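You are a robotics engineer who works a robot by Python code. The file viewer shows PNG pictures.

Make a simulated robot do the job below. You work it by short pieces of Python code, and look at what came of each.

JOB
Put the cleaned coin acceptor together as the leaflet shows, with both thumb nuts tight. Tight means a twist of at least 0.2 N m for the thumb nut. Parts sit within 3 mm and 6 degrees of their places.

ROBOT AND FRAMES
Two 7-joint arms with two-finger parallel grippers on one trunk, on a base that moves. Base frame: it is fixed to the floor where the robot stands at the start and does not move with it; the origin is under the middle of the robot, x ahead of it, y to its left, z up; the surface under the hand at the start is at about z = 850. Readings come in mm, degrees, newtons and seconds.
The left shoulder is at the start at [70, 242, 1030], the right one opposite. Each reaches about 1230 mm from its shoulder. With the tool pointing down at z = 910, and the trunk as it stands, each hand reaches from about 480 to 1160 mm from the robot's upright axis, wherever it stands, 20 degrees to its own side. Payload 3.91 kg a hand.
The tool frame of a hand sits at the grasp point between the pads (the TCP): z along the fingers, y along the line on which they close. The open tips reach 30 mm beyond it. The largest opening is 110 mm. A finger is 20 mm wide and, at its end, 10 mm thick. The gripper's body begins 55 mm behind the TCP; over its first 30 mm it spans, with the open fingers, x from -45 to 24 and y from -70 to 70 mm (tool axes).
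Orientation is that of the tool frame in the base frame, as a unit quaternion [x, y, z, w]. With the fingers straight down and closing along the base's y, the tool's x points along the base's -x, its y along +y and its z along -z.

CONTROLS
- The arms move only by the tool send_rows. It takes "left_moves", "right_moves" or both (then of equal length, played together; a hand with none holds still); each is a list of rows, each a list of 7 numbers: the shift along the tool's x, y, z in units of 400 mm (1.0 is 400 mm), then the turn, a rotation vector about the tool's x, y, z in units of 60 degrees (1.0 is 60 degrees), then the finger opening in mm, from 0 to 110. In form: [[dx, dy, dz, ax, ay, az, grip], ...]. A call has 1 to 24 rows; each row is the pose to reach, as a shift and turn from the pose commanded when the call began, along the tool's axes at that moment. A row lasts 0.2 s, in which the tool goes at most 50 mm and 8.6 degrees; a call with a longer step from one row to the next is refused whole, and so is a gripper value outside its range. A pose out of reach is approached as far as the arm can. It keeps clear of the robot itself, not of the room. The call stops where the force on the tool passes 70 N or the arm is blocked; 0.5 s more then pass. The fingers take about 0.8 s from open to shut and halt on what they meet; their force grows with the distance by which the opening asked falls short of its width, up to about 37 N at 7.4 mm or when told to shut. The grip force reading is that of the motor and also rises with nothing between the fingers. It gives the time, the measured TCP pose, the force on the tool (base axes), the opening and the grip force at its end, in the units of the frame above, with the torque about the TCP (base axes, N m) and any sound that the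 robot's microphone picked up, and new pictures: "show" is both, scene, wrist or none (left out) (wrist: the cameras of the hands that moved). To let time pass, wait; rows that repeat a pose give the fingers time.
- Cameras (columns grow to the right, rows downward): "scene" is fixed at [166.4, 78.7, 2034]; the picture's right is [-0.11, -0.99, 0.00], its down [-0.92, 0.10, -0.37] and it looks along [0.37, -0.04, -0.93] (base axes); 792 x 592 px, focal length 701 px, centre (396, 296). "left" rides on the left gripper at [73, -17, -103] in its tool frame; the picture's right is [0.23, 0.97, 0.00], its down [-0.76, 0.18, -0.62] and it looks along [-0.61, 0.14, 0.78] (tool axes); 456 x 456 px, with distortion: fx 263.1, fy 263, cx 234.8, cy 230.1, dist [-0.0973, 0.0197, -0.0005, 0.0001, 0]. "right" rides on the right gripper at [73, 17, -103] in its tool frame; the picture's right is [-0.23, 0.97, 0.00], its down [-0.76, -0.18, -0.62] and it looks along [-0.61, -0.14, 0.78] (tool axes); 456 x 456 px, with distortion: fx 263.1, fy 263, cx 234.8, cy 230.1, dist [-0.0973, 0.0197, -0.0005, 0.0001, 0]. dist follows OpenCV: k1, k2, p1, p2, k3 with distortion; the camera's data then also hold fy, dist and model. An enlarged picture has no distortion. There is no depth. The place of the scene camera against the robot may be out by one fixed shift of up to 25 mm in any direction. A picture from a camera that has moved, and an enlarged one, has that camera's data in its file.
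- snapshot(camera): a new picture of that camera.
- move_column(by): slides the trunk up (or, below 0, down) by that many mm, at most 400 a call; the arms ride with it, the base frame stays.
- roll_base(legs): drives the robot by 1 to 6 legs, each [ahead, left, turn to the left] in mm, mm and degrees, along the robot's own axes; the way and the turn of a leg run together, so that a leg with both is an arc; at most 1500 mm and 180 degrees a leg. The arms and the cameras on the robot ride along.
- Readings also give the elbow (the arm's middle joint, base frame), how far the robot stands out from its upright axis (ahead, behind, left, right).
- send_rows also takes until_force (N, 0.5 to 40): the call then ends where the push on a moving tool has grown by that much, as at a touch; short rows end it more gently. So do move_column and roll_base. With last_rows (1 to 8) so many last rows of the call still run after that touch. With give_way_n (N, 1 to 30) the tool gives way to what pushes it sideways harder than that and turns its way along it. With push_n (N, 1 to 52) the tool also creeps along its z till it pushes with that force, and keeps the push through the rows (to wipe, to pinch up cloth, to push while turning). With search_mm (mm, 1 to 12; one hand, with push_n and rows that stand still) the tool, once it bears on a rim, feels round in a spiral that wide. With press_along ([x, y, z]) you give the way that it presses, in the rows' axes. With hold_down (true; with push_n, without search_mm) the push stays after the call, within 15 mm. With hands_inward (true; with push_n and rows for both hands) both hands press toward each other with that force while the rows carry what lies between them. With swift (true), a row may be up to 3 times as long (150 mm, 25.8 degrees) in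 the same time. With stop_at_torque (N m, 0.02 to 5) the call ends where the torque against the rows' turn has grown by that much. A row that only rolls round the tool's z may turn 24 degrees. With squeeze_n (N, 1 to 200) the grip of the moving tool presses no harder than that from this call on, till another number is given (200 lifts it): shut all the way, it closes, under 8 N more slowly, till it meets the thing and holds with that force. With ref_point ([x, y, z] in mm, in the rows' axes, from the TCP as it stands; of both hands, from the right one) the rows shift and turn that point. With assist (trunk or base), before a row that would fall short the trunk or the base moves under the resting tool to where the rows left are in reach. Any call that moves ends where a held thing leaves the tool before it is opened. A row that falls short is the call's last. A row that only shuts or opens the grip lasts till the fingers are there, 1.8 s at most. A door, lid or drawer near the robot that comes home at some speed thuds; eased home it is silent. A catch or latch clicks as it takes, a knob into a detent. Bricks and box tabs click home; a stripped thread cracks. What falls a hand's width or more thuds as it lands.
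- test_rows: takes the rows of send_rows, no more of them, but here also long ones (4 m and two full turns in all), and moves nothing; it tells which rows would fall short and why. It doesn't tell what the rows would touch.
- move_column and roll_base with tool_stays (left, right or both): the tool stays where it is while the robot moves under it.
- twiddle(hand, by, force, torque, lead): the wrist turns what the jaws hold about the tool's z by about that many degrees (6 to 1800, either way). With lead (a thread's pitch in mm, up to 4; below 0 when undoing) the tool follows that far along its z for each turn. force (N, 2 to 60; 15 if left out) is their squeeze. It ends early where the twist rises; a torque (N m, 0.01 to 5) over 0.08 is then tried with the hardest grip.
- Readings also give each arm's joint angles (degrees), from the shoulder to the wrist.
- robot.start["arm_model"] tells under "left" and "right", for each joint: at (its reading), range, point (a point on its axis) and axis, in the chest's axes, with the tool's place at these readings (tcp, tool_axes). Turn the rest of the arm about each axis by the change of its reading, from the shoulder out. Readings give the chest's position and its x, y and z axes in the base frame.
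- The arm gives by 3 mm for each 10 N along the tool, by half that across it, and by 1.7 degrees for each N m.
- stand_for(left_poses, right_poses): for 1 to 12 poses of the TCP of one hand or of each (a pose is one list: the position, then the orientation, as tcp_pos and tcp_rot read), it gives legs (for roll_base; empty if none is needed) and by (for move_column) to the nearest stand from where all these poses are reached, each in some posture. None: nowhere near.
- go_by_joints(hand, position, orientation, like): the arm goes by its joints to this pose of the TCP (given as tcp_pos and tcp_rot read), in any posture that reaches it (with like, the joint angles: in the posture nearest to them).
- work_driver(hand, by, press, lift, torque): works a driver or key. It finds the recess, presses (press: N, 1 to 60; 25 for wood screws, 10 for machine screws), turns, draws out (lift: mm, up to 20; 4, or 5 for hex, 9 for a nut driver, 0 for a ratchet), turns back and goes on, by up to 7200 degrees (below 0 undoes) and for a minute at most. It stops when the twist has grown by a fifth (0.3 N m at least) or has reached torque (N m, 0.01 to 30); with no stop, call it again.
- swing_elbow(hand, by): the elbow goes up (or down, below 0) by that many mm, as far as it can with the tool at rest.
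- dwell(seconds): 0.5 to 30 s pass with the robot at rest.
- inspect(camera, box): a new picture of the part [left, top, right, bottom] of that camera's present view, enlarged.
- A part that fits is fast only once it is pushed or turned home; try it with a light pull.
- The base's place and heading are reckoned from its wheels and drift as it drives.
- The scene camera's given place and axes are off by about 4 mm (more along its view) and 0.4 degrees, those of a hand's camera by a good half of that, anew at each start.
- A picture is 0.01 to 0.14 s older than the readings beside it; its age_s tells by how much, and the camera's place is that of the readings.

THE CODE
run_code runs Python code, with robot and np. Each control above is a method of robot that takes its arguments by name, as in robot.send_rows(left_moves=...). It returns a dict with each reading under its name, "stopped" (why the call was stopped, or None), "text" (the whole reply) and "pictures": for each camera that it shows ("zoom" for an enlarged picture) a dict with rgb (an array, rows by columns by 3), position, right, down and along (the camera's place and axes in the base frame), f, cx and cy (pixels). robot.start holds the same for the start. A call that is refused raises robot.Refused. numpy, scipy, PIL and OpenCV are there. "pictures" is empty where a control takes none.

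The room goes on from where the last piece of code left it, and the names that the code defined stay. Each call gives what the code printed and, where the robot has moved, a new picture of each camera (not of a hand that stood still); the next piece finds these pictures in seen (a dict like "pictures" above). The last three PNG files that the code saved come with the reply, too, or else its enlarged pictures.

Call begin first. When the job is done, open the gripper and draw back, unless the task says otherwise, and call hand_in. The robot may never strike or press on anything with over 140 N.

Request:
begin()

```text
The code runs in /workdir/runs/start0.
clock: 0.0
left_tcp_pos: [732.9, 315.5, 1171.6]
left_tcp_rot: [0.0, 1.0, -0.001, -0.001]
left_force: [0.3, 0.8, -0.5]
left_torque: [0.01, 0.02, 0.01]
left_opening: 109.8
left_gripper_force: 0.0
left_joint angles: [107.0, 51.6, -75.3, 98.5, 105.5, -115.3, 51.7]
left_elbow: [416.0, 645.1, 1143.4]
right_tcp_pos: [826.9, -322.5, 1128.0]
right_tcp_rot: [0.0, 1.0, 0.0, 0.0]
right_force: [-0.4, 0.3, -0.1]
right_torque: [-0.02, 0.02, 0.02]
right_opening: 110.1
right_gripper_force: 0.0
right_joint angles: [99.2, 45.9, -71.0, 87.3, -84.7, 115.4, -136.4]
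right_elbow: [462.2, -607.0, 1107.4]
trunk travel left (down, up): [-475.0, 465.0]
robot x, y, heading: [1.9, 0.3, -0.2]
stands out: [894.0, 270.0, 736.0, 700.0]
chest position: [9.5, 0.3, 1028.9]
chest axes: [[1.0, 0.0, -0.01], [0.0, 1.0, -0.0002], [0.01, 0.0002, 1.0]]
at 0 s; pictures: scene, right, left
```

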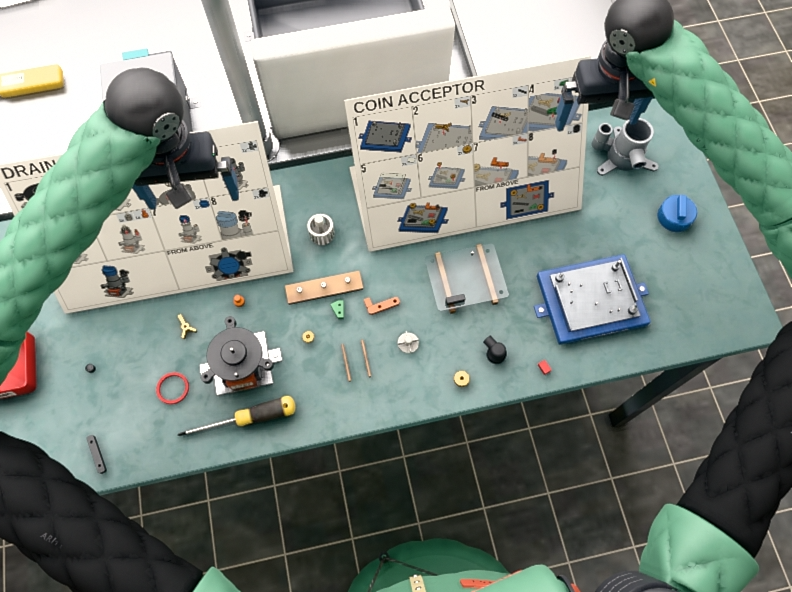

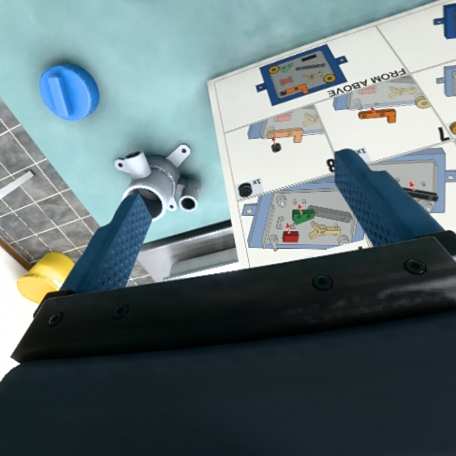

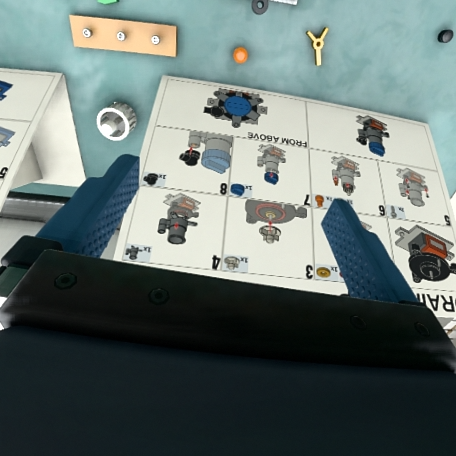

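```python
from PIL import Image
import cv2, os
def sv(p,name):
    Image.fromarray(p['rgb']).save(name)
r=robot.inspect(camera='scene',box=[340,55,600,255]); sv(r['pictures']['zoom'],'a.png')
print(r['pictures']['zoom']['rgb'].shape, {k:v for k,v in r['pictures']['zoom'].items() if k!='rgb'})
r=robot.inspect(camera='scene',box=[270,220,680,420]); sv(r['pictures']['zoom'],'b.png')
print(robot.start.keys())
print(robot.start['arm_model'])
```

```text
(592, 792, 3) {'position': array([ 166.4,   78.7, 2034. ]), 'right': array([-0.113 , -0.9936,  0.    ]), 'down': array([-0.9228,  0.1049, -0.3706]), 'along': array([ 0.3683, -0.0419, -0.9288]), 'f': 2074.2, 'cx': 177.0, 'cy': 713.4, 'age_s': 0.051}
dict_keys(['stopped', 'text', 'clock', 'left_tcp_pos', 'left_tcp_rot', 'left_force', 'left_torque', 'left_opening', 'left_gripper_force', 'left_joint angles', 'left_elbow', 'right_tcp_pos', 'right_tcp_rot', 'right_force', 'right_torque', 'right_opening', 'right_gripper_force', 'right_joint angles', 'right_elbow', 'trunk travel left (down, up)', 'robot x, y, heading', 'stands out', 'chest position', 'chest axes', 'pictures', 'arm_model'])
{'left': {'at': [106.96, 51.58, -75.25, 98.45, 105.47, -115.35, 51.72], 'range': [[-66.0, 170.0], [-23.0, 147.0], [-147.0, 147.0], [2.0, 144.0], [-164.0, 164.0], [-115.0, 115.0], [-172.0, 172.0]], 'point': [[59.7, 155.7, 1.4], [59.7, 242.3, 1.4], [155.9, 369.4, 31.8], [404.2, 643.7, 120.2], [517.6, 555.8, 199.6], [704.9, 314.9, 348.3], [705.9, 314.9, 293.4]], 'axis': [[0.0, -1.0, -0.0002], [-0.3012, -0.0002, 0.9536], [-0.5926, -0.7834, -0.1873], [0.4814, -0.158, -0.8621], [-0.5517, 0.7097, -0.4382], [-0.7849, -0.6195, -0.0152], [-0.0189, -0.0006, 0.9998]], 'slides': [False, False, False, False, False, False, False], 'tcp': [708.4, 315.0, 158.4], 'tool_axes':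 [[-0.9998, 0.0, -0.0189], [0.0, 1.0, 0.0006], [0.0189, 0.0006, -0.9998]]}, 'right': {'at': [99.19, 45.92, -71.01, 87.28, -84.65, 115.4, -136.41], 'range': [[-66.0, 170.0], [-23.0, 147.0], [-147.0, 147.0], [2.0, 144.0], [-164.0, 164.0], [-115.0, 115.0], [-172.0, 172.0]], 'point': [[59.7, -156.1, 1.3], [59.7, -242.7, 1.3], [171.0, -359.2, 20.4], [453.3, -606.7, 81.2], [580.9, -535.0, 155.3], [800.2, -323.5, 305.0], [801.2, -323.6, 250.0]], 'axis': [[0.0, -1.0, -0.0002], [0.1695, 0.0002, -0.9855], [0.6856, -0.7183, 0.1178], [-0.3907, -0.2266, 0.8922], [0.646, 0.623, 0.4411], [-0.6893, 0.7243, -0.0134], [0.0191, -0.0004, -0.9998]], 'slides': [False, False, False, False, False, False, False], 'tcp': [803.8, -323.6, 115.0], 'tool_axes': [[-0.9998, 0.0001, -0.0191], [0.0001, 1.0, -0.0004], [0.0191, -0.0004, -0.9998]]}}
at 0 s; pictures: a.png, b.png
```

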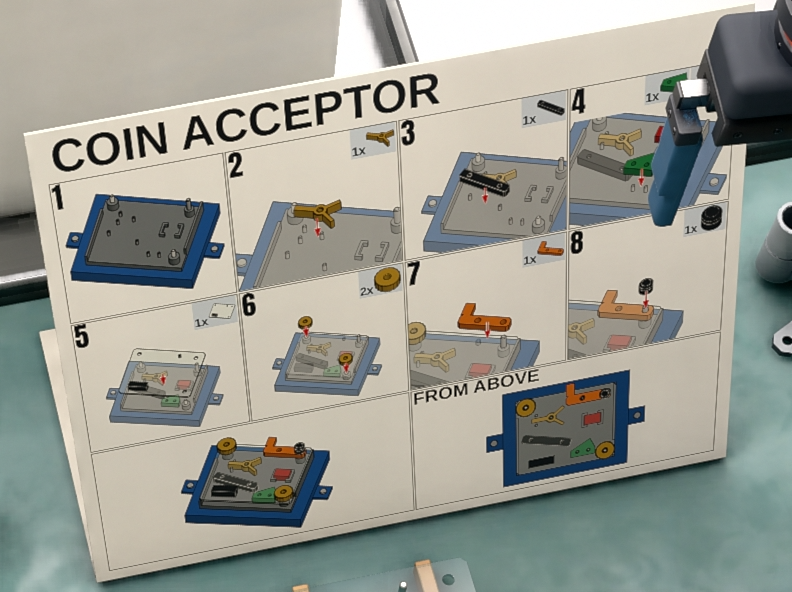

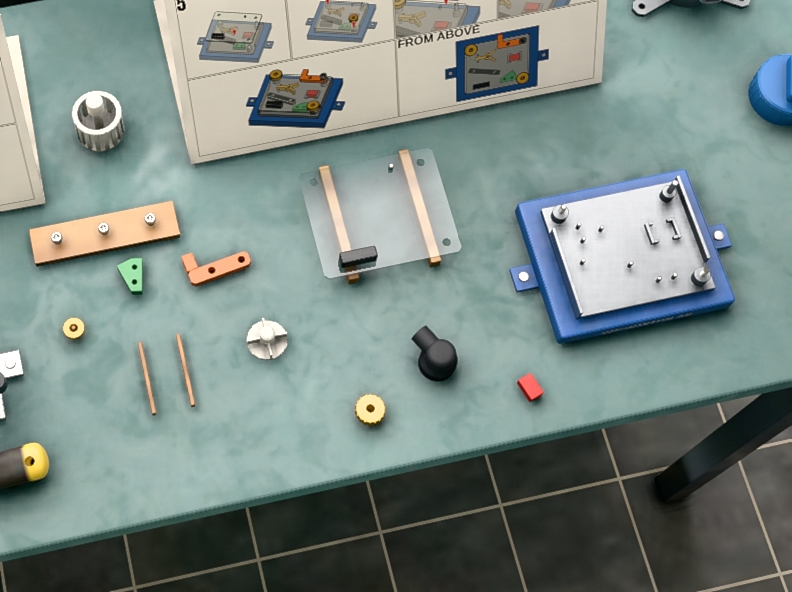

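```python
def zoom(cam,box,name):
    r=robot.inspect(camera=cam,box=box); p=r['pictures']['zoom']; sv(p,name); return p
zoom('scene',[350,90,482,189],'a.png')
zoom('scene',[465,70,597,169],'b.png')
zoom('scene',[465,140,597,239],'c.png')
```

```text
at 0 s; pictures: a.png, b.png, c.png
```

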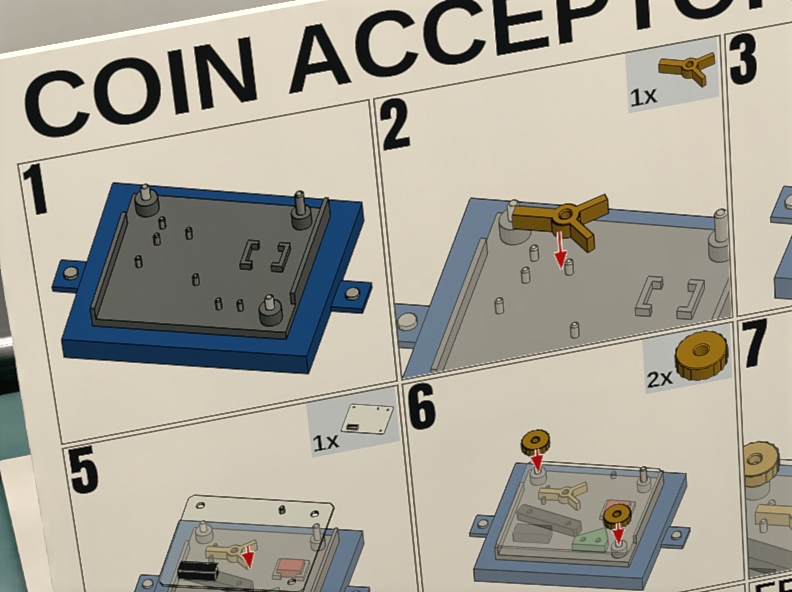

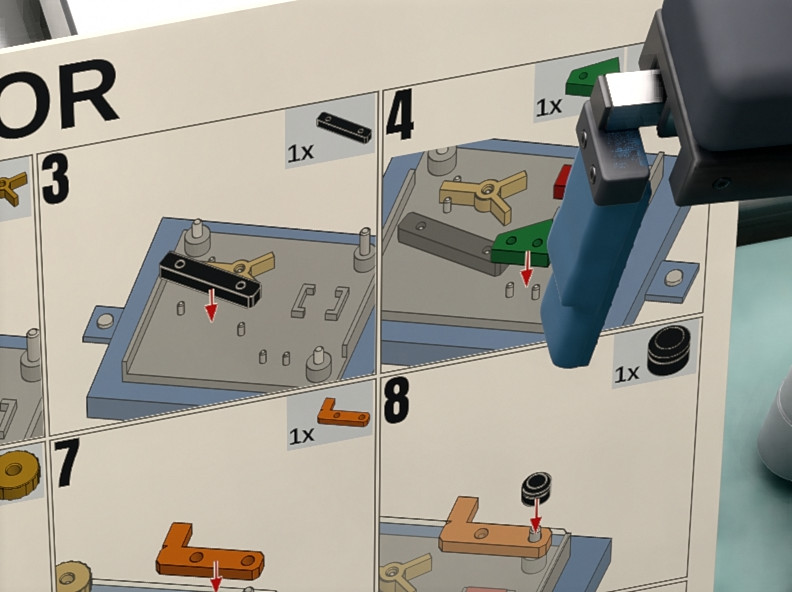

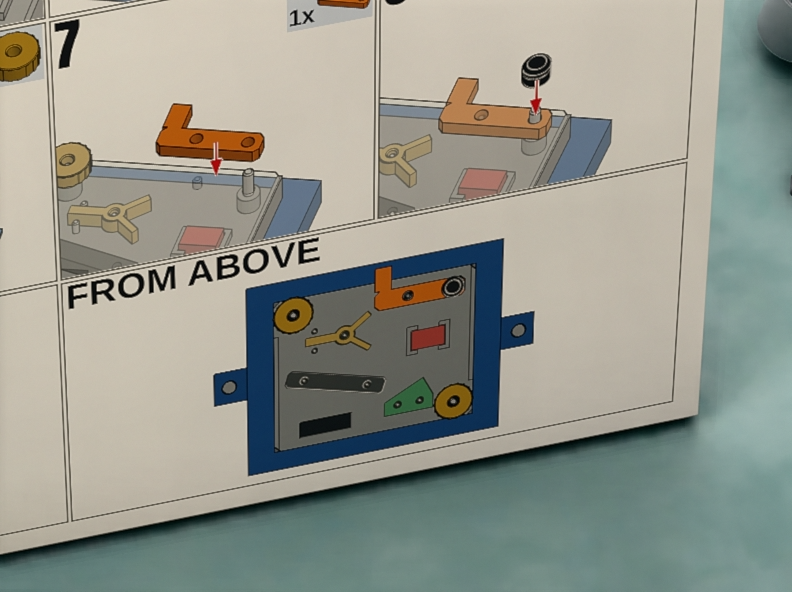

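```python
zoom('scene',[355,150,487,249],'a.png')
zoom('scene',[525,250,657,349],'b.png')
zoom('scene',[405,230,537,329],'c.png')
```

```text
at 0 s; pictures: a.png, b.png, c.png
```

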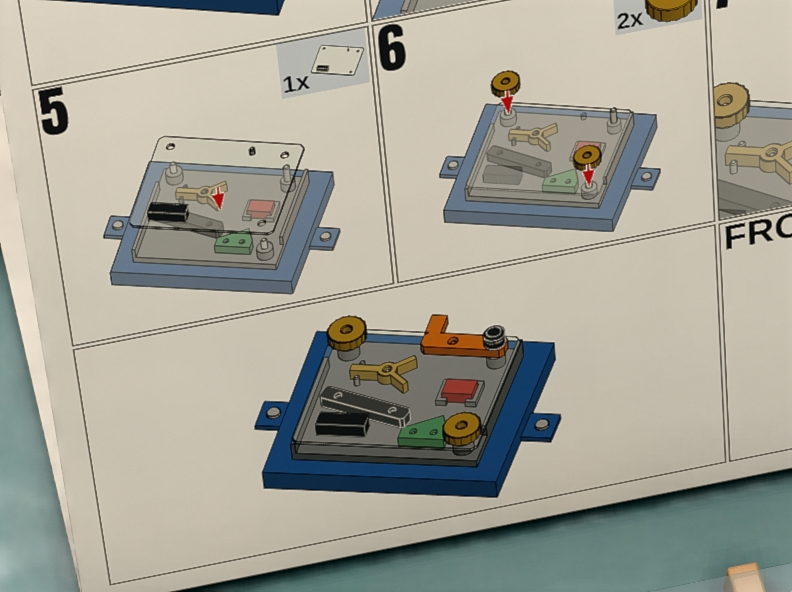

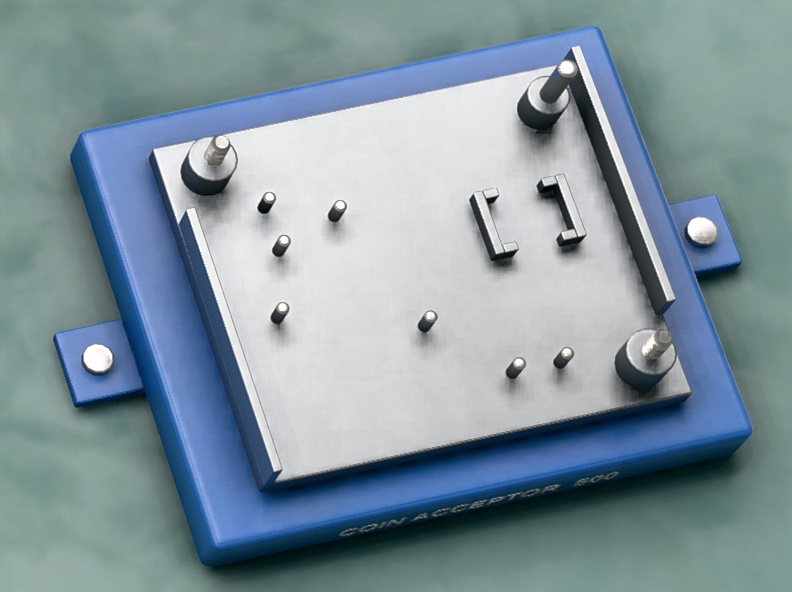

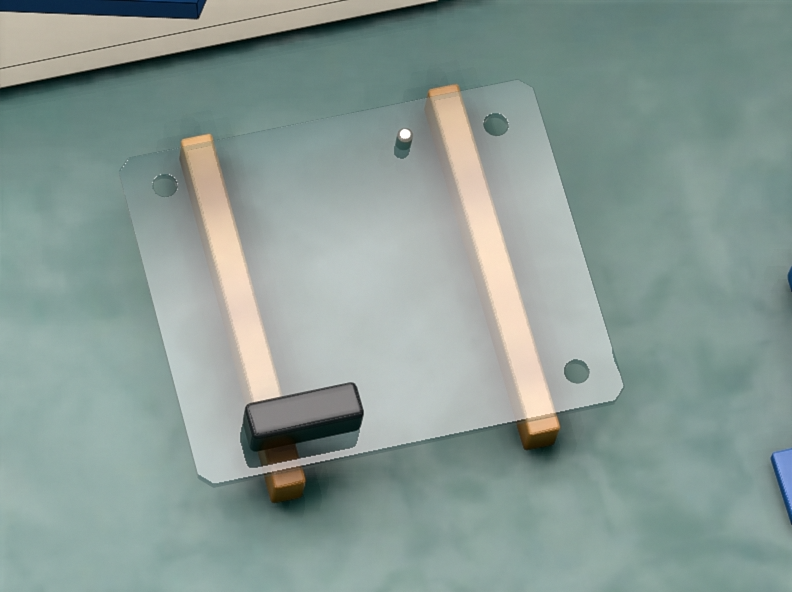

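```python
zoom('scene',[60,280,330,482],'a.png')
zoom('scene',[275,265,407,364],'b.png')
zoom('scene',[0,100,300,325],'c.png')
```

```text
at 0 s; pictures: a.png, b.png, c.png
```

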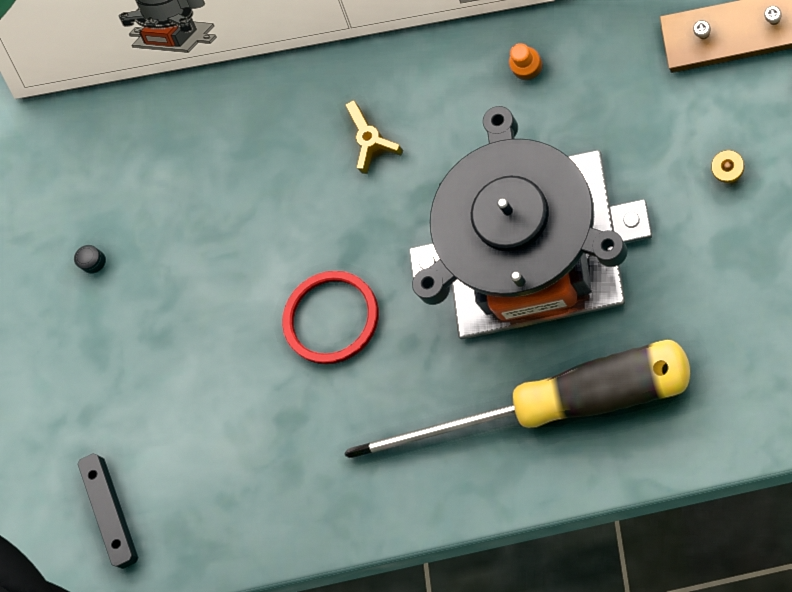

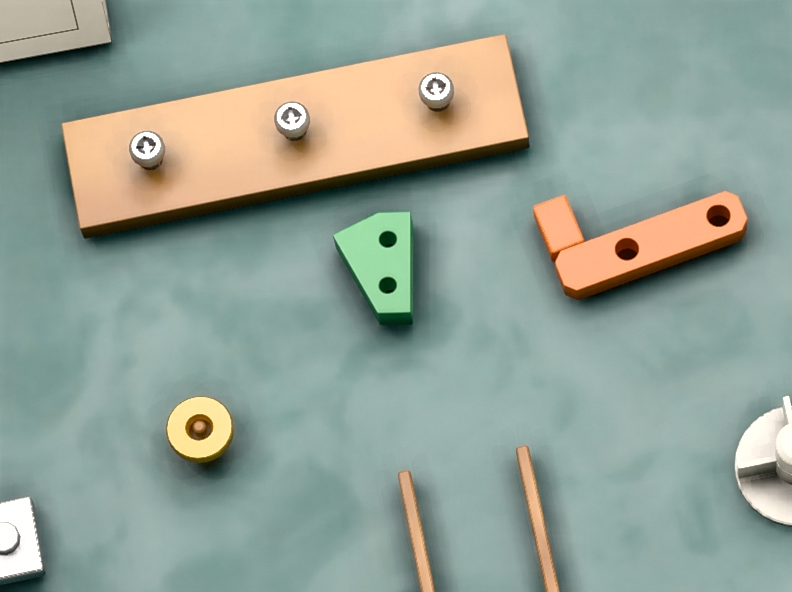

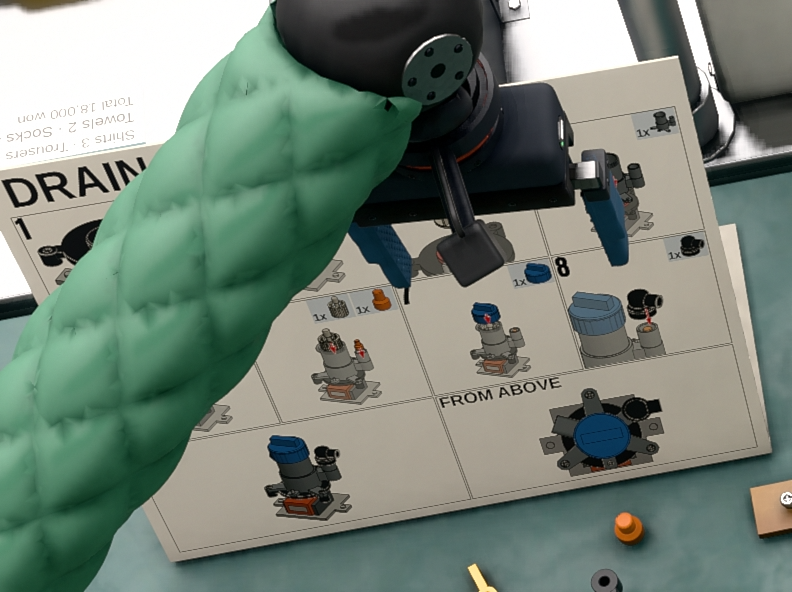

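```python
zoom('scene',[440,320,572,419],'a.png')
zoom('scene',[0,320,240,500],'b.png')
zoom('scene',[560,110,792,360],'c.png')
```

```text
at 0 s; pictures: a.png, b.png, c.png
```

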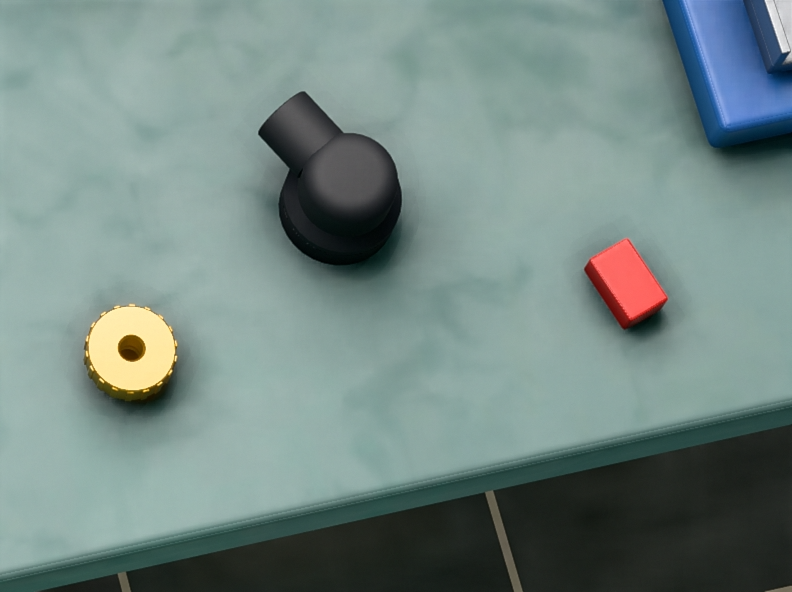

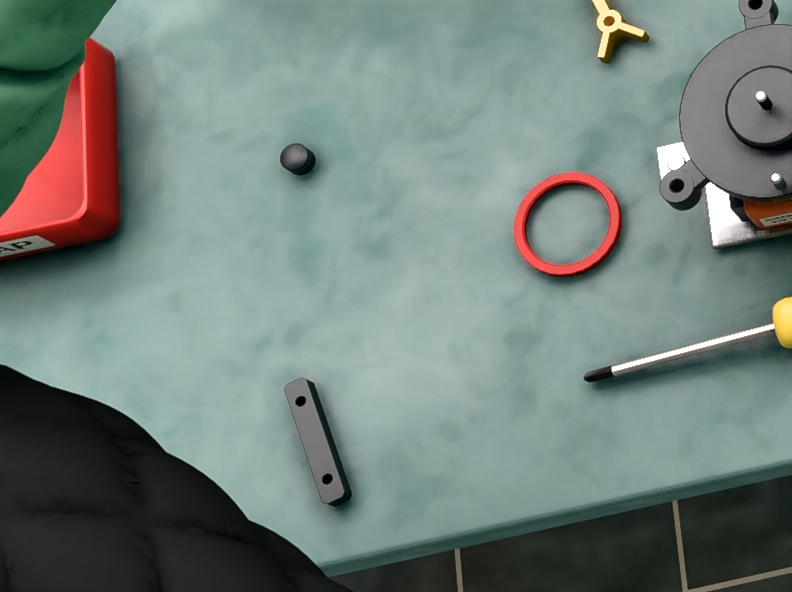

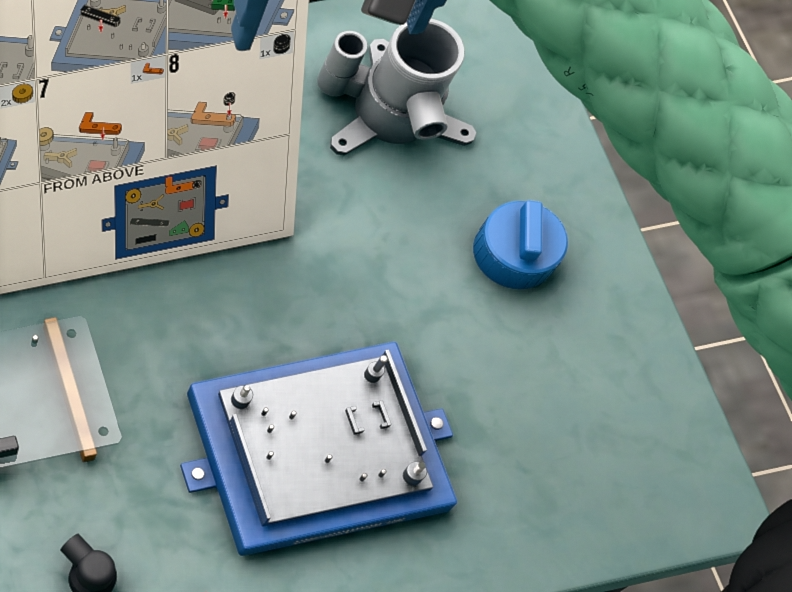

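```python
from scipy.spatial.transform import Rotation as Rot, Slerp
np.set_printoptions(precision=2,suppress=True,linewidth=150)
ST=dict(robot.start)
def upd(r):
    for k,v in r.items():
        if k not in('pictures',): ST[k]=v
    return r
def ray(p,u,v):
    if 'dist' in p and p['dist'] is not None:
        K=np.array([[p['f'],0,p['cx']],[0,p.get('fy',p['f']),p['cy']],[0,0,1.]])
        x,y=cv2.undistortPoints(np.array([[[u,v]]],float),K,np.array(p['dist'],float))[0,0]
    else:
        x=(u-p['cx'])/p['f']; y=(v-p['cy'])/p['f']
    d=np.array(p['along'])+x*np.array(p['right'])+y*np.array(p['down'])
    return np.array(p['position'],float),d/np.linalg.norm(d)
def onz(p,u,v,z):
    o,d=ray(p,u,v); return o+d*(z-o[2])/d[2]
def proj(p,X):
    X=np.array(X,float)-np.array(p['position'])
    x,y,z=X@p['right'],X@p['down'],X@p['along']
    x/=z;y/=z
    if 'dist' in p and p['dist'] is not None:
        k1,k2,p1,p2,k3=p['dist']; r2=x*x+y*y; s=1+k1*r2+k2*r2*r2+k3*r2**3
        x,y=x*s+2*p1*x*y+p2*(r2+2*x*x), y*s+p1*(r2+2*y*y)+2*p2*x*y
        return np.array([p['cx']+p['f']*x,p['cy']+p.get('fy',p['f'])*y])
    return np.array([p['cx']+p['f']*x,p['cy']+p['f']*y])
def tri(obs):
    A=np.zeros((3,3));b=np.zeros(3);L=[]
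    for p,u,v in obs:
        o,d=ray(p,u,v); M=np.eye(3)-np.outer(d,d); A+=M;b+=M@o;L.append((o,M))
    X=np.linalg.solve(A,b); return X,np.array([np.linalg.norm(M@(X-o)) for o,M in L])
S0=robot.start['pictures']['scene']
for n,(u,v) in dict(cradle=(185,326),rail=(96,454),green=(338,309),red=(544,367),cover=(468,277),nut=(461,378),lever=(382,305),cap=(90,368),base=(594,297),brass=(308,337),lf1=(368,250),lf2=(582,210),e1=(105,490),e2=(780,345)).items():
    print(n,onz(S0,u,v,855))
print({k:v for k,v in robot.start['pictures']['left'].items() if k!='rgb'})
print(ST['left_tcp_rot'],type(ST['left_tcp_rot']))
```

```text
cradle [619.22 405.43 855.  ]
rail [409.33 552.87 855.  ]
green [620.69 131.99 855.  ]
red [ 472.54 -215.5   855.  ]
cover [ 656.24 -109.74  855.  ]
nut [469.38 -69.01 855.  ]
lever [619.41  52.56 855.  ]
cap [560.05 569.86 855.  ]
base [ 591.47 -330.46  855.  ]
brass [573.87 189.13 855.  ]
lf1 [731.34  66.86 855.  ]
lf2 [ 769.12 -346.45  855.  ]
e1 [349.   535.69 855.  ]
e2 [ 465.06 -636.42  855.  ]
{'position': array([ 658.2,  297.1, 1275. ]), 'right': array([-0.23,  0.97,  0.  ]), 'down': array([0.76, 0.18, 0.62]), 'along': array([ 0.61,  0.14, -0.78]), 'f': 263.1, 'cx': 234.8, 'cy': 230.1, 'fy': 263.0, 'dist': array([-0.1 ,  0.02, -0.  ,  0.  ,  0.  ]), 'model': 'radial', 'age_s': 0.037}
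[0.0, 1.0, -0.001, -0.001] <class 'list'>
at 0 s; pictures: none, as the robot has not moved
```

```python
import time
R0=Rot.from_quat([0,1,0,0])
def Rd(yaw=0,tilt=0,roll=0):
    # tilt: about tool y ; positive tilts so that the camera looks more straight down
    return Rot.from_euler('z',yaw,degrees=True)*R0*Rot.from_euler('y',tilt,degrees=True)*Rot.from_euler('x',roll,degrees=True)
def pose(h): return np.array(ST[h+'_tcp_pos'],float),Rot.from_quat(ST[h+'_tcp_rot'])
GR={'left':110,'right':110}
def mkrows(h,pos,R,grip=None,step=40,astep=7,hold=0):
    p0,Rc=pose(h)
    if pos is None: pos=p0
    if R is None: R=Rc
    d=Rc.inv().apply(np.array(pos,float)-p0); rv=np.degrees((Rc.inv()*R).as_rotvec())
    n=max(1,int(np.ceil(np.linalg.norm(d)/step)),int(np.ceil(np.linalg.norm(rv)/astep)))
    g=GR[h] if grip is None else grip
    rows=[list(d*i/n/400)+list(rv*i/n/60)+[g] for i in range(1,n+1)]
    return rows+[rows[-1]]*hold
def brief(h,r=None):
    p,R=pose(h)
    e=(R*R0.inv()).as_euler('ZYX',degrees=True)
    print(h,'t',ST['clock'],'p',p,'ypr',e,'F',ST[h+'_force'],'T',ST[h+'_torque'],'open',ST[h+'_opening'],'gf',ST[h+'_gripper_force'],'stop',ST.get('stopped'))
def send(h,rows,**kw):
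    rows=[[float(x) for x in r] for r in rows]
    r=robot.send_rows(**{h+'_moves':rows},**kw); upd(r); GR[h]=rows[-1][6]
    for line in r['text'].split('\n'):
        if any(w in line.lower() for w in('sound','click','thud','short','heard','left the')): print('  >>',line)
    return r
def goto(h,pos=None,R=None,grip=None,step=40,astep=7,hold=0,quiet=False,**kw):
    if pos is None: pos=pose(h)[0]
    if R is None: R=pose(h)[1]
    for it in range(6):
        rows=mkrows(h,pos,R,grip,step,astep,hold)
        r=send(h,rows[:24],**kw)
        if r['stopped'] or len(rows)<=24: break
    if not quiet or r['stopped']: brief(h)
    return r
def test(h,pos,R):
    rows=mkrows(h,pos,R,None,step=100,astep=20)
    r=robot.test_rows(**{h+'_moves':[[float(x) for x in q] for q in rows]}); print(r['text'])
test('left',[500,480,1120],Rd(30))
test('left',[591,-330,900],Rd(-12))
test('right',[409,553,900],Rd(0))
test('right',[560,570,900],Rd(45))
test('right',[591,-330,900],Rd(-12))
print(Rd(0,30).apply([0,0,1]),Rd(0,30).apply([-0.61,0.14,0.78]))
```

```text
every row is in reach
every row is in reach
right hand would fall short: row 10 (row 10: joint 2 at its end (1 is at the shoulder); short by 63.0 mm and 0.0 degrees; no clear posture reaches the last pose from here; it does with the base 0.0 mm ahead and 100.0 to the left; it does with the tool turned by [21.0, 21.0, 0.0] degrees about the base axes; with assist the robot looks for a place from which the rows are in reach)
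right hand would fall short: row 10 (row 10: joint 2 at its end (1 is at the shoulder); short by 65.0 mm and 3.0 degrees; no clear posture reaches the last pose from here; it does with the base 71.0 mm ahead and 71.0 to the left; it does with the tool turned by [21.0, 21.0, 0.0] degrees about the base axes; with assist the robot looks for a place from which the rows are in reach)
every row is in reach
[-0.5   0.   -0.87] [ 0.14  0.14 -0.98]
at 0 s; pictures: scene
```

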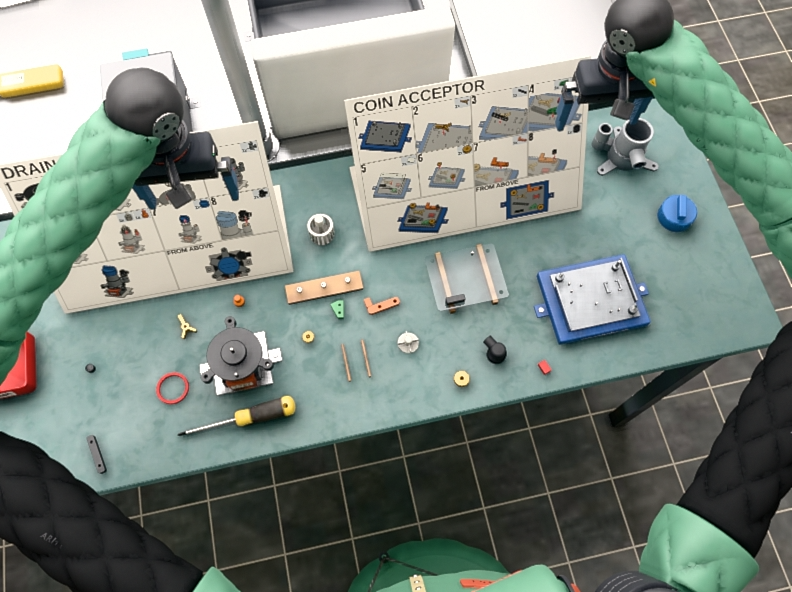

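```python
test('left',[520,520,1150],Rd(70,10))
r=goto('left',[520,520,1150],Rd(70,10))
print(ST['left_elbow'],ST['left_joint angles'])
```

```text
every row is in reach
left t 3.4 p [ 517.5  520.5 1151.6] ypr [69.78  9.68 -0.24] F [0.2, -0.3, -0.5] T [0.01, 0.02, 0.01] open 109.8 gf 0.1 stop None
[154.4, 775.1, 1089.4] [126.3, 83.2, -91.3, 114.4, 120.0, -115.7, 110.8]
at 3 s; pictures: scene, left
```

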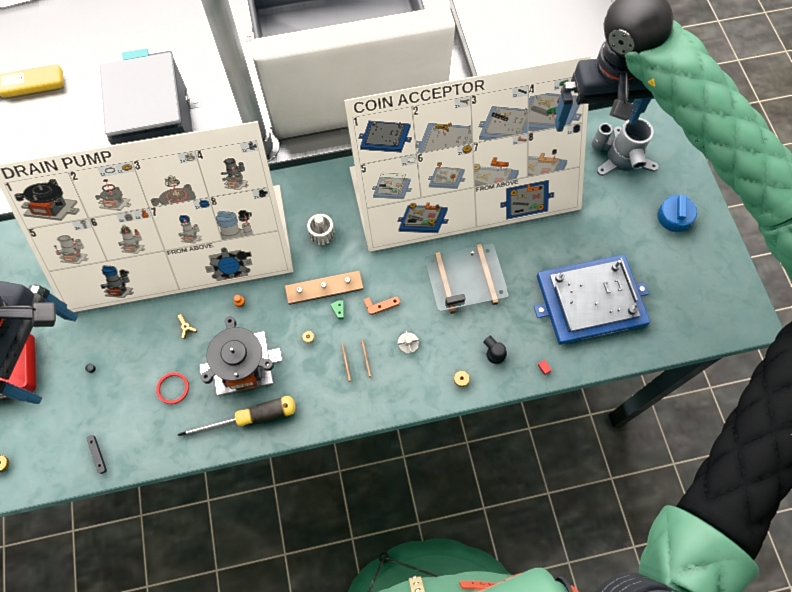

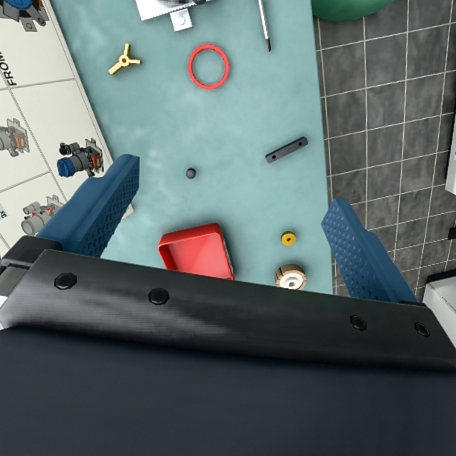

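```python
pl=zoom('left',[150,130,330,310],'a.png')
zoom('scene',[10,140,280,310],'b.png')
zoom('left',[165,150,215,200],'c.png')
print(onz(seen['left'],288,239,858))
```

```text
[434.76 722.9  858.  ]
at 3 s; pictures: a.png, b.png, c.png
```

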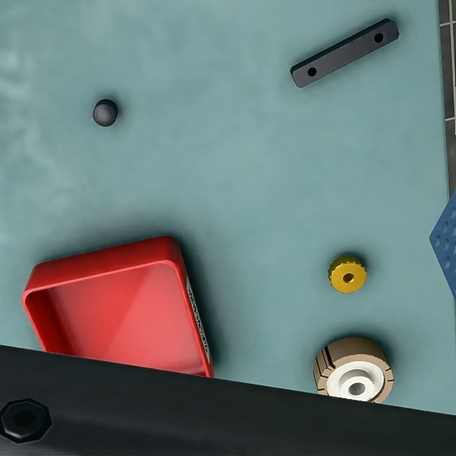

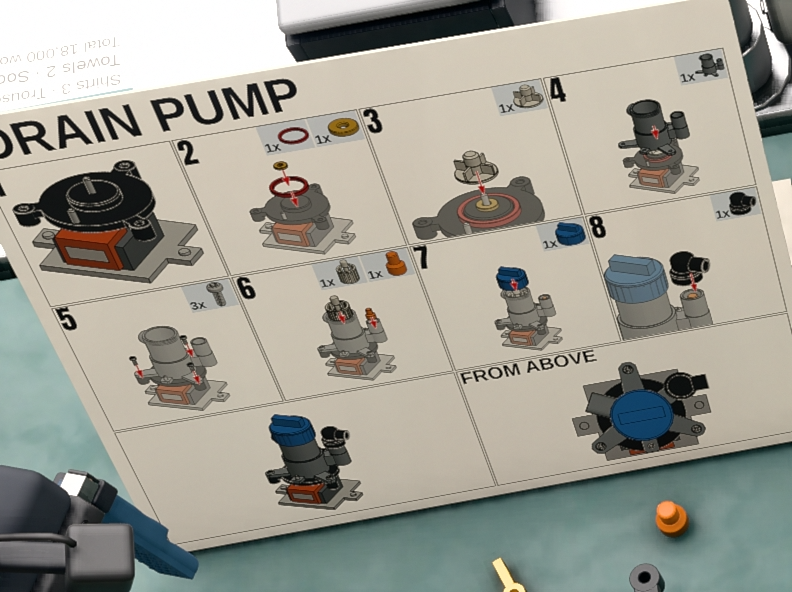

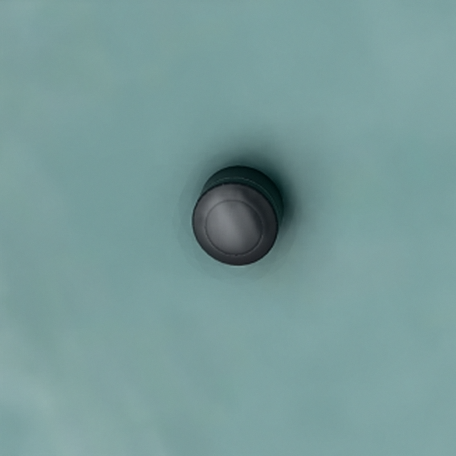

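```python
r=upd(robot.move_column(by=150)); print(r['text'])
test('right',[600,-330,1050],Rd(-12,0))
r=goto('right',[600,-330,1200],Rd(-12,0))
r=goto('right',[600,-330,1050],Rd(-12,0))
print(ST['right_elbow'],ST['right_joint angles'])
```

```text
clock: 5.8
left_tcp_pos: [518.8, 521.7, 1301.7]
left_tcp_rot: [-0.57, 0.817, -0.05, -0.069]
left_force: [-0.5, -0.8, -0.1]
left_torque: [-0.02, 0.02, 0.0]
left_opening: 109.8
left_gripper_force: 0.0
left_joint angles: [127.6, 83.3, -92.8, 114.4, 120.0, -115.5, 110.6]
left_elbow: [153.5, 777.0, 1240.4]
right_tcp_pos: [827.2, -322.1, 1275.8]
right_tcp_rot: [-0.001, 1.0, -0.001, -0.002]
right_force: [0.8, -0.4, 0.6]
right_torque: [0.0, 0.06, -0.02]
right_opening: 110.1
right_gripper_force: 0.0
right_joint angles: [98.7, 45.9, -70.8, 87.2, -84.9, 115.4, -136.6]
right_elbow: [464.7, -605.3, 1252.5]
trunk travel left (down, up): [-625.0, 315.0]
robot x, y, heading: [1.9, 0.3, -0.2]
stands out: [895.0, 270.0, 859.0, 698.0]
chest position: [9.6, 2.7, 1182.1]
chest axes: [[1.0, 0.0, -0.0083], [0.0, 1.0, -0.0017], [0.0083, 0.0017, 1.0]]
every row is in reach
right t 8.0 p [ 598.7 -333.1 1201.9] ypr [-11.93  -0.24  -0.09] F [0.4, 0.0, 0.2] T [0.01, 0.02, -0.03] open 110.1 gf 0.1 stop None
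right t 9.3 p [ 599.  -328.6 1053.7] ypr [-12.4    0.02   0.23] F [-0.3, -0.6, 0.1] T [0.05, 0.03, -0.06] open 110.1 gf 0.0 stop None
[297.3, -737.9, 1215.4] [98.9, 69.0, -91.7, 126.9, -83.7, 92.9, -109.5]
at 9 s; pictures: scene, right, left
```

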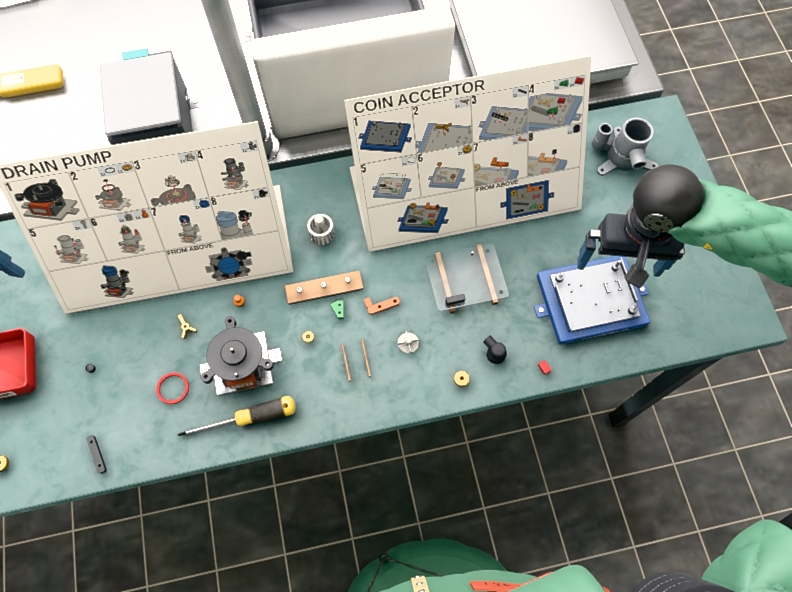

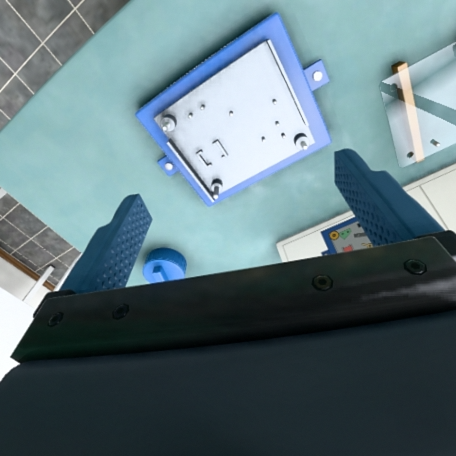

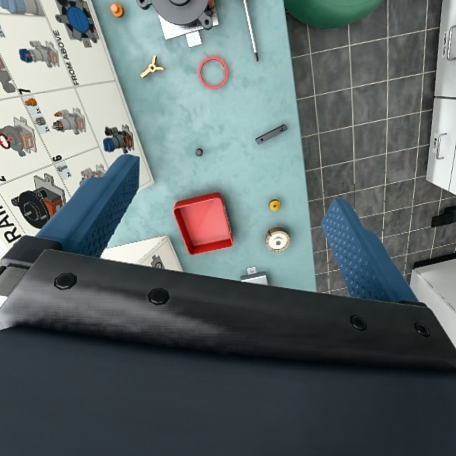

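```python
zoom('scene',[510,65,610,140],'a.png')
zoom('scene',[490,170,570,230],'b.png')
for i in range(2):
    r=upd(robot.dwell(seconds=0.5)); brief('right')
p=zoom('right',[130,10,330,210],'c.png')
print({k:v for k,v in p.items() if k!='rgb'})
np.set_printoptions(precision=4)
print({k:v for k,v in p.items() if k!='rgb'}, ST['right_tcp_rot'])
print(seen['right']['dist'])
np.set_printoptions(precision=2)
```

```text
right t 9.8 p [ 598.7 -328.2 1054. ] ypr [-12.17   0.11  -0.01] F [0.1, 0.2, 0.4] T [-0.01, 0.02, -0.02] open 110.1 gf 0.1 stop None
right t 10.3 p [ 598.6 -328.2 1054.2] ypr [-12.17   0.11  -0.01] F [-0.3, 0.5, -0.5] T [-0.03, 0.0, 0.0] open 110.1 gf 0.0 stop None
{'position': array([ 530.9, -297. , 1157.4]), 'right': array([0.43, 0.9 , 0.  ]), 'down': array([ 0.71, -0.33,  0.62]), 'along': array([ 0.56, -0.26, -0.78]), 'f': 549.4, 'cx': 239.1, 'cy': 497.8, 'age_s': 0.037}
{'position': array([ 530.9, -297. , 1157.4]), 'right': array([0.4262, 0.9046, 0.001 ]), 'down': array([ 0.7083, -0.3344,  0.6216]), 'along': array([ 0.5627, -0.2643, -0.7833]), 'f': 549.4, 'cx': 239.1, 'cy': 497.8, 'age_s': 0.037} [0.106, 0.994, 0.0, -0.001]
[-0.0973  0.0197 -0.0005  0.0001  0.    ]
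at 10 s; pictures: scene, a.png, b.png, c.png
```

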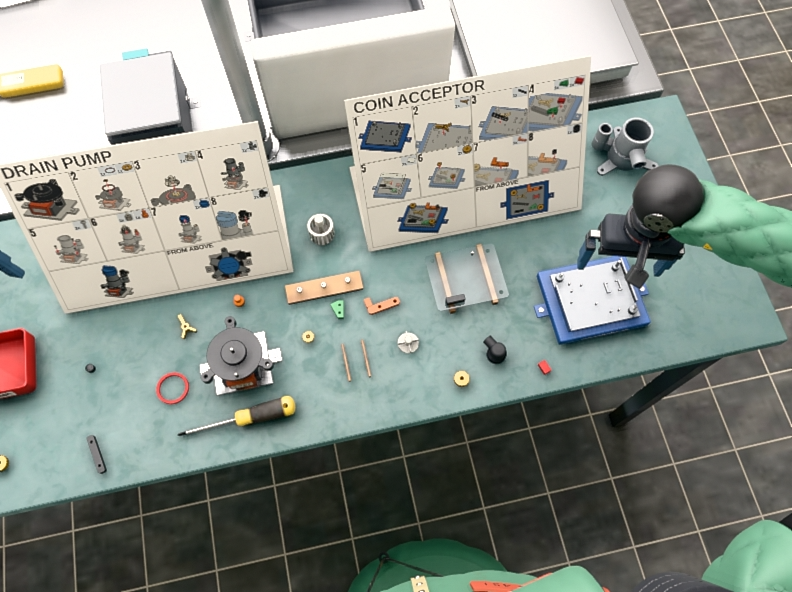

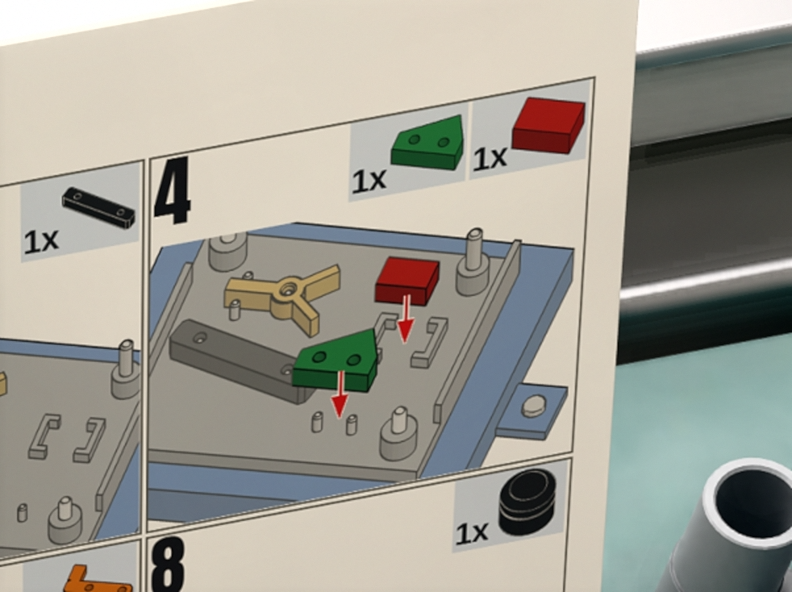

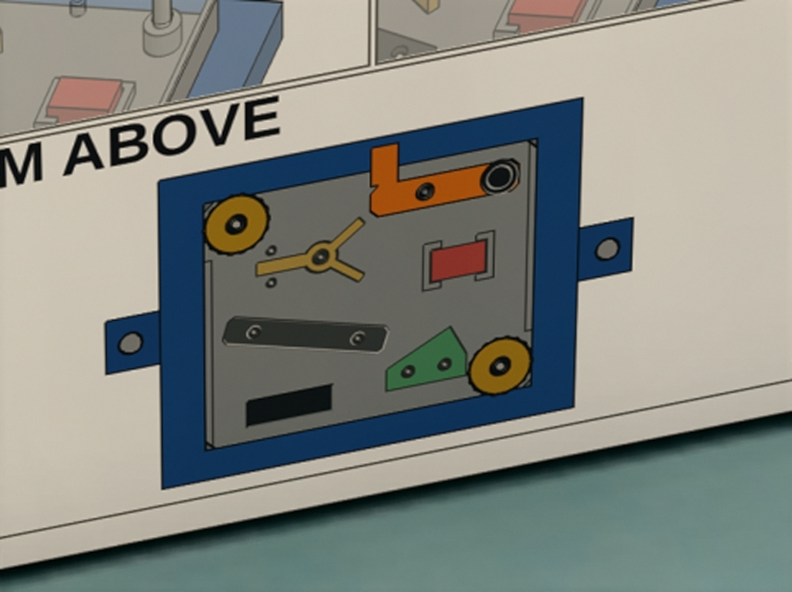

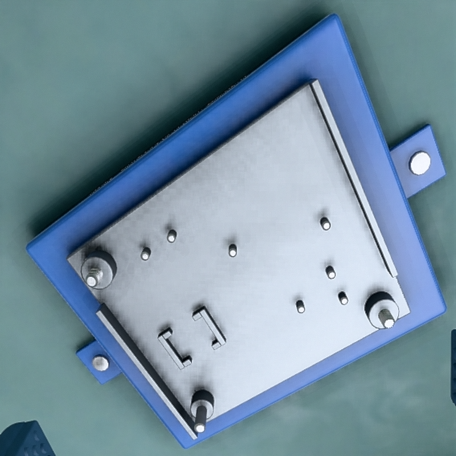

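```python
def settle(h,pos,R,n=3,tol=0.3,**kw):
    for i in range(n):
        p,Rc=pose(h)
        if np.linalg.norm(p-pos)<tol and np.degrees((Rc.inv()*R).magnitude())<0.2: break
        goto(h,pos,R,hold=2,quiet=True,**kw)
    brief(h)
def snap(cam): return robot.snapshot(camera=cam)['pictures'][cam]
def zoomat(cam,p0,X,size=76):
    u,v=proj(p0,X); W,H=(792,592) if cam=='scene' else (456,456)
    sx=size*W/H; sy=size
    l=int(round(min(max(u-sx/2,0),W-sx))); t=int(round(min(max(v-sy/2,0),H-sy)))
    return robot.inspect(camera=cam,box=[l,t,int(l+sx),int(t+sy)])['pictures']['zoom']
r=goto('right',[610,-330,990],Rd(8,0),hold=2)
settle('right',np.array([610,-330,990.]),Rd(8,0))
p0=snap('right')
t=time.time()
z=zoomat('right',p0,[610,-300,880]); sv(z,'a.png')
z=zoomat('right',p0,[570,-370,880]); sv(z,'b.png')
z=zoomat('right',p0,[620,-370,880]); sv(z,'c.png')
print(time.time()-t)
```

```text
right t 12.0 p [ 610.  -328.2  988.1] ypr [8.15 0.11 0.12] F [-0.7, 0.2, -1.0] T [-0.01, 0.0, 0.03] open 110.1 gf 0.0 stop None
right t 14.1 p [ 609.7 -329.4  988.7] ypr [8.15 0.23 0.02] F [0.1, 0.1, 1.7] T [0.02, 0.02, 0.01] open 110.1 gf 0.1 stop None
3.885272979736328
at 14 s; pictures: scene, right, a.png, b.png, c.png
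```

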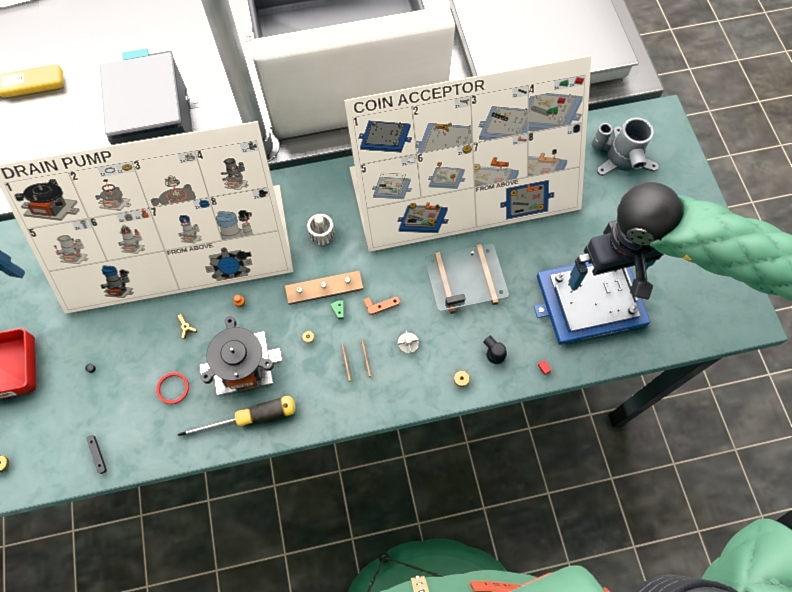

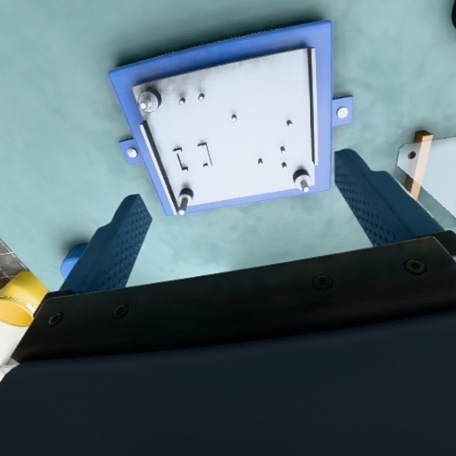

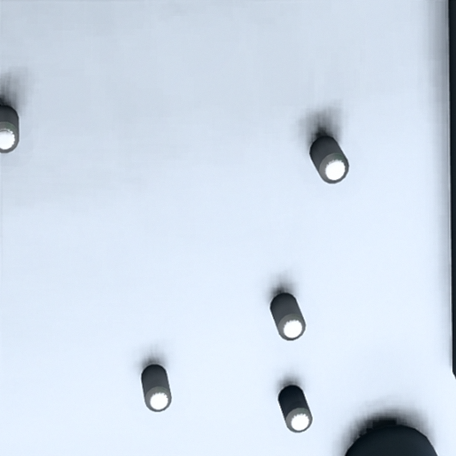

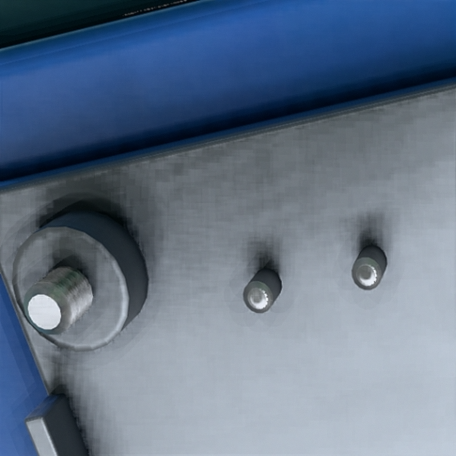

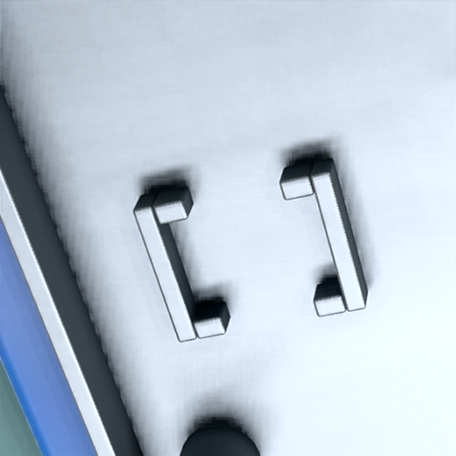

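```python
ps=robot.inspect(camera='scene',box=[525,250,657,349])['pictures']['zoom']
A=dict(rail1=(325.5,225),stopA=(331.5,274),stopB=(343.5,299),pivot=(300.5,308),rail2=(233,252),green1=(172,238),green2=(145,255),studBR=(91,280),studTL=(390,324),post=(199,429),earL=(420,163),earR=(101,364))
B=dict(pivot=(339,206),stopB=(269,198),stopA=(284,240),rail1=(283,308),rail2=(431,316),green1=(518,363),green2=(567,353),studTL=(220,143),post=(567,69),studBR=(663,336),earL=(97,358),earR=(702,231))
pA=p
for k in A: print(k,*tri([(pA,*A[k]),(ps,*B[k])]))
VIEWS={'right':[],'left':[]}
def platezoom(h,pts,margin=10):
    p0=snap(h); uv=np.array([proj(p0,X) for X in pts])
    c=(uv.min(0)+uv.max(0))/2; s=max(76,(uv.max(0)-uv.min(0)).max()+2*margin); s=min(s,456)
    l=int(min(max(c[0]-s/2,0),456-s)); t=int(min(max(c[1]-s/2,0),456-s))
    return robot.inspect(camera=h,box=[l,t,int(l+s),int(t+s)])['pictures']['zoom']
pB=platezoom('right',[tri([(pA,*A[k]),(ps,*B[k])])[0] for k in A if 'ear' not in k]); 
Image.fromarray(pB['rgb']).resize((912,912),Image.LANCZOS).save('a.png')
```

```text
rail1 [ 598.06 -287.62  854.01] [10.17 10.17]
stopA [ 617.79 -291.51  862.77] [10.92 10.92]
stopB [ 629.6  -289.04  869.47] [11.15 11.15]
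pivot [ 627.55 -311.57  861.53] [11.05 11.05]
rail2 [ 598.49 -340.04  824.73] [8.8 8.8]
green1 [ 586.27 -374.16  793.98] [5.64 5.64]
green2 [ 592.48 -398.31  775.15] [3.92 3.92]
studBR [ 593.74 -436.55  771.17] [1.24 1.24]
studTL [ 639.15 -271.8   896.3 ] [12.09 12.09]
post [ 587.58 -329.96 1033.86] [9.42 9.42]
earL [ 595.79 -234.06  834.57] [10.55 10.55]
earR [ 717.99 -564.54  532.37] [6.3 6.3]
at 14 s; pictures: a.png
```

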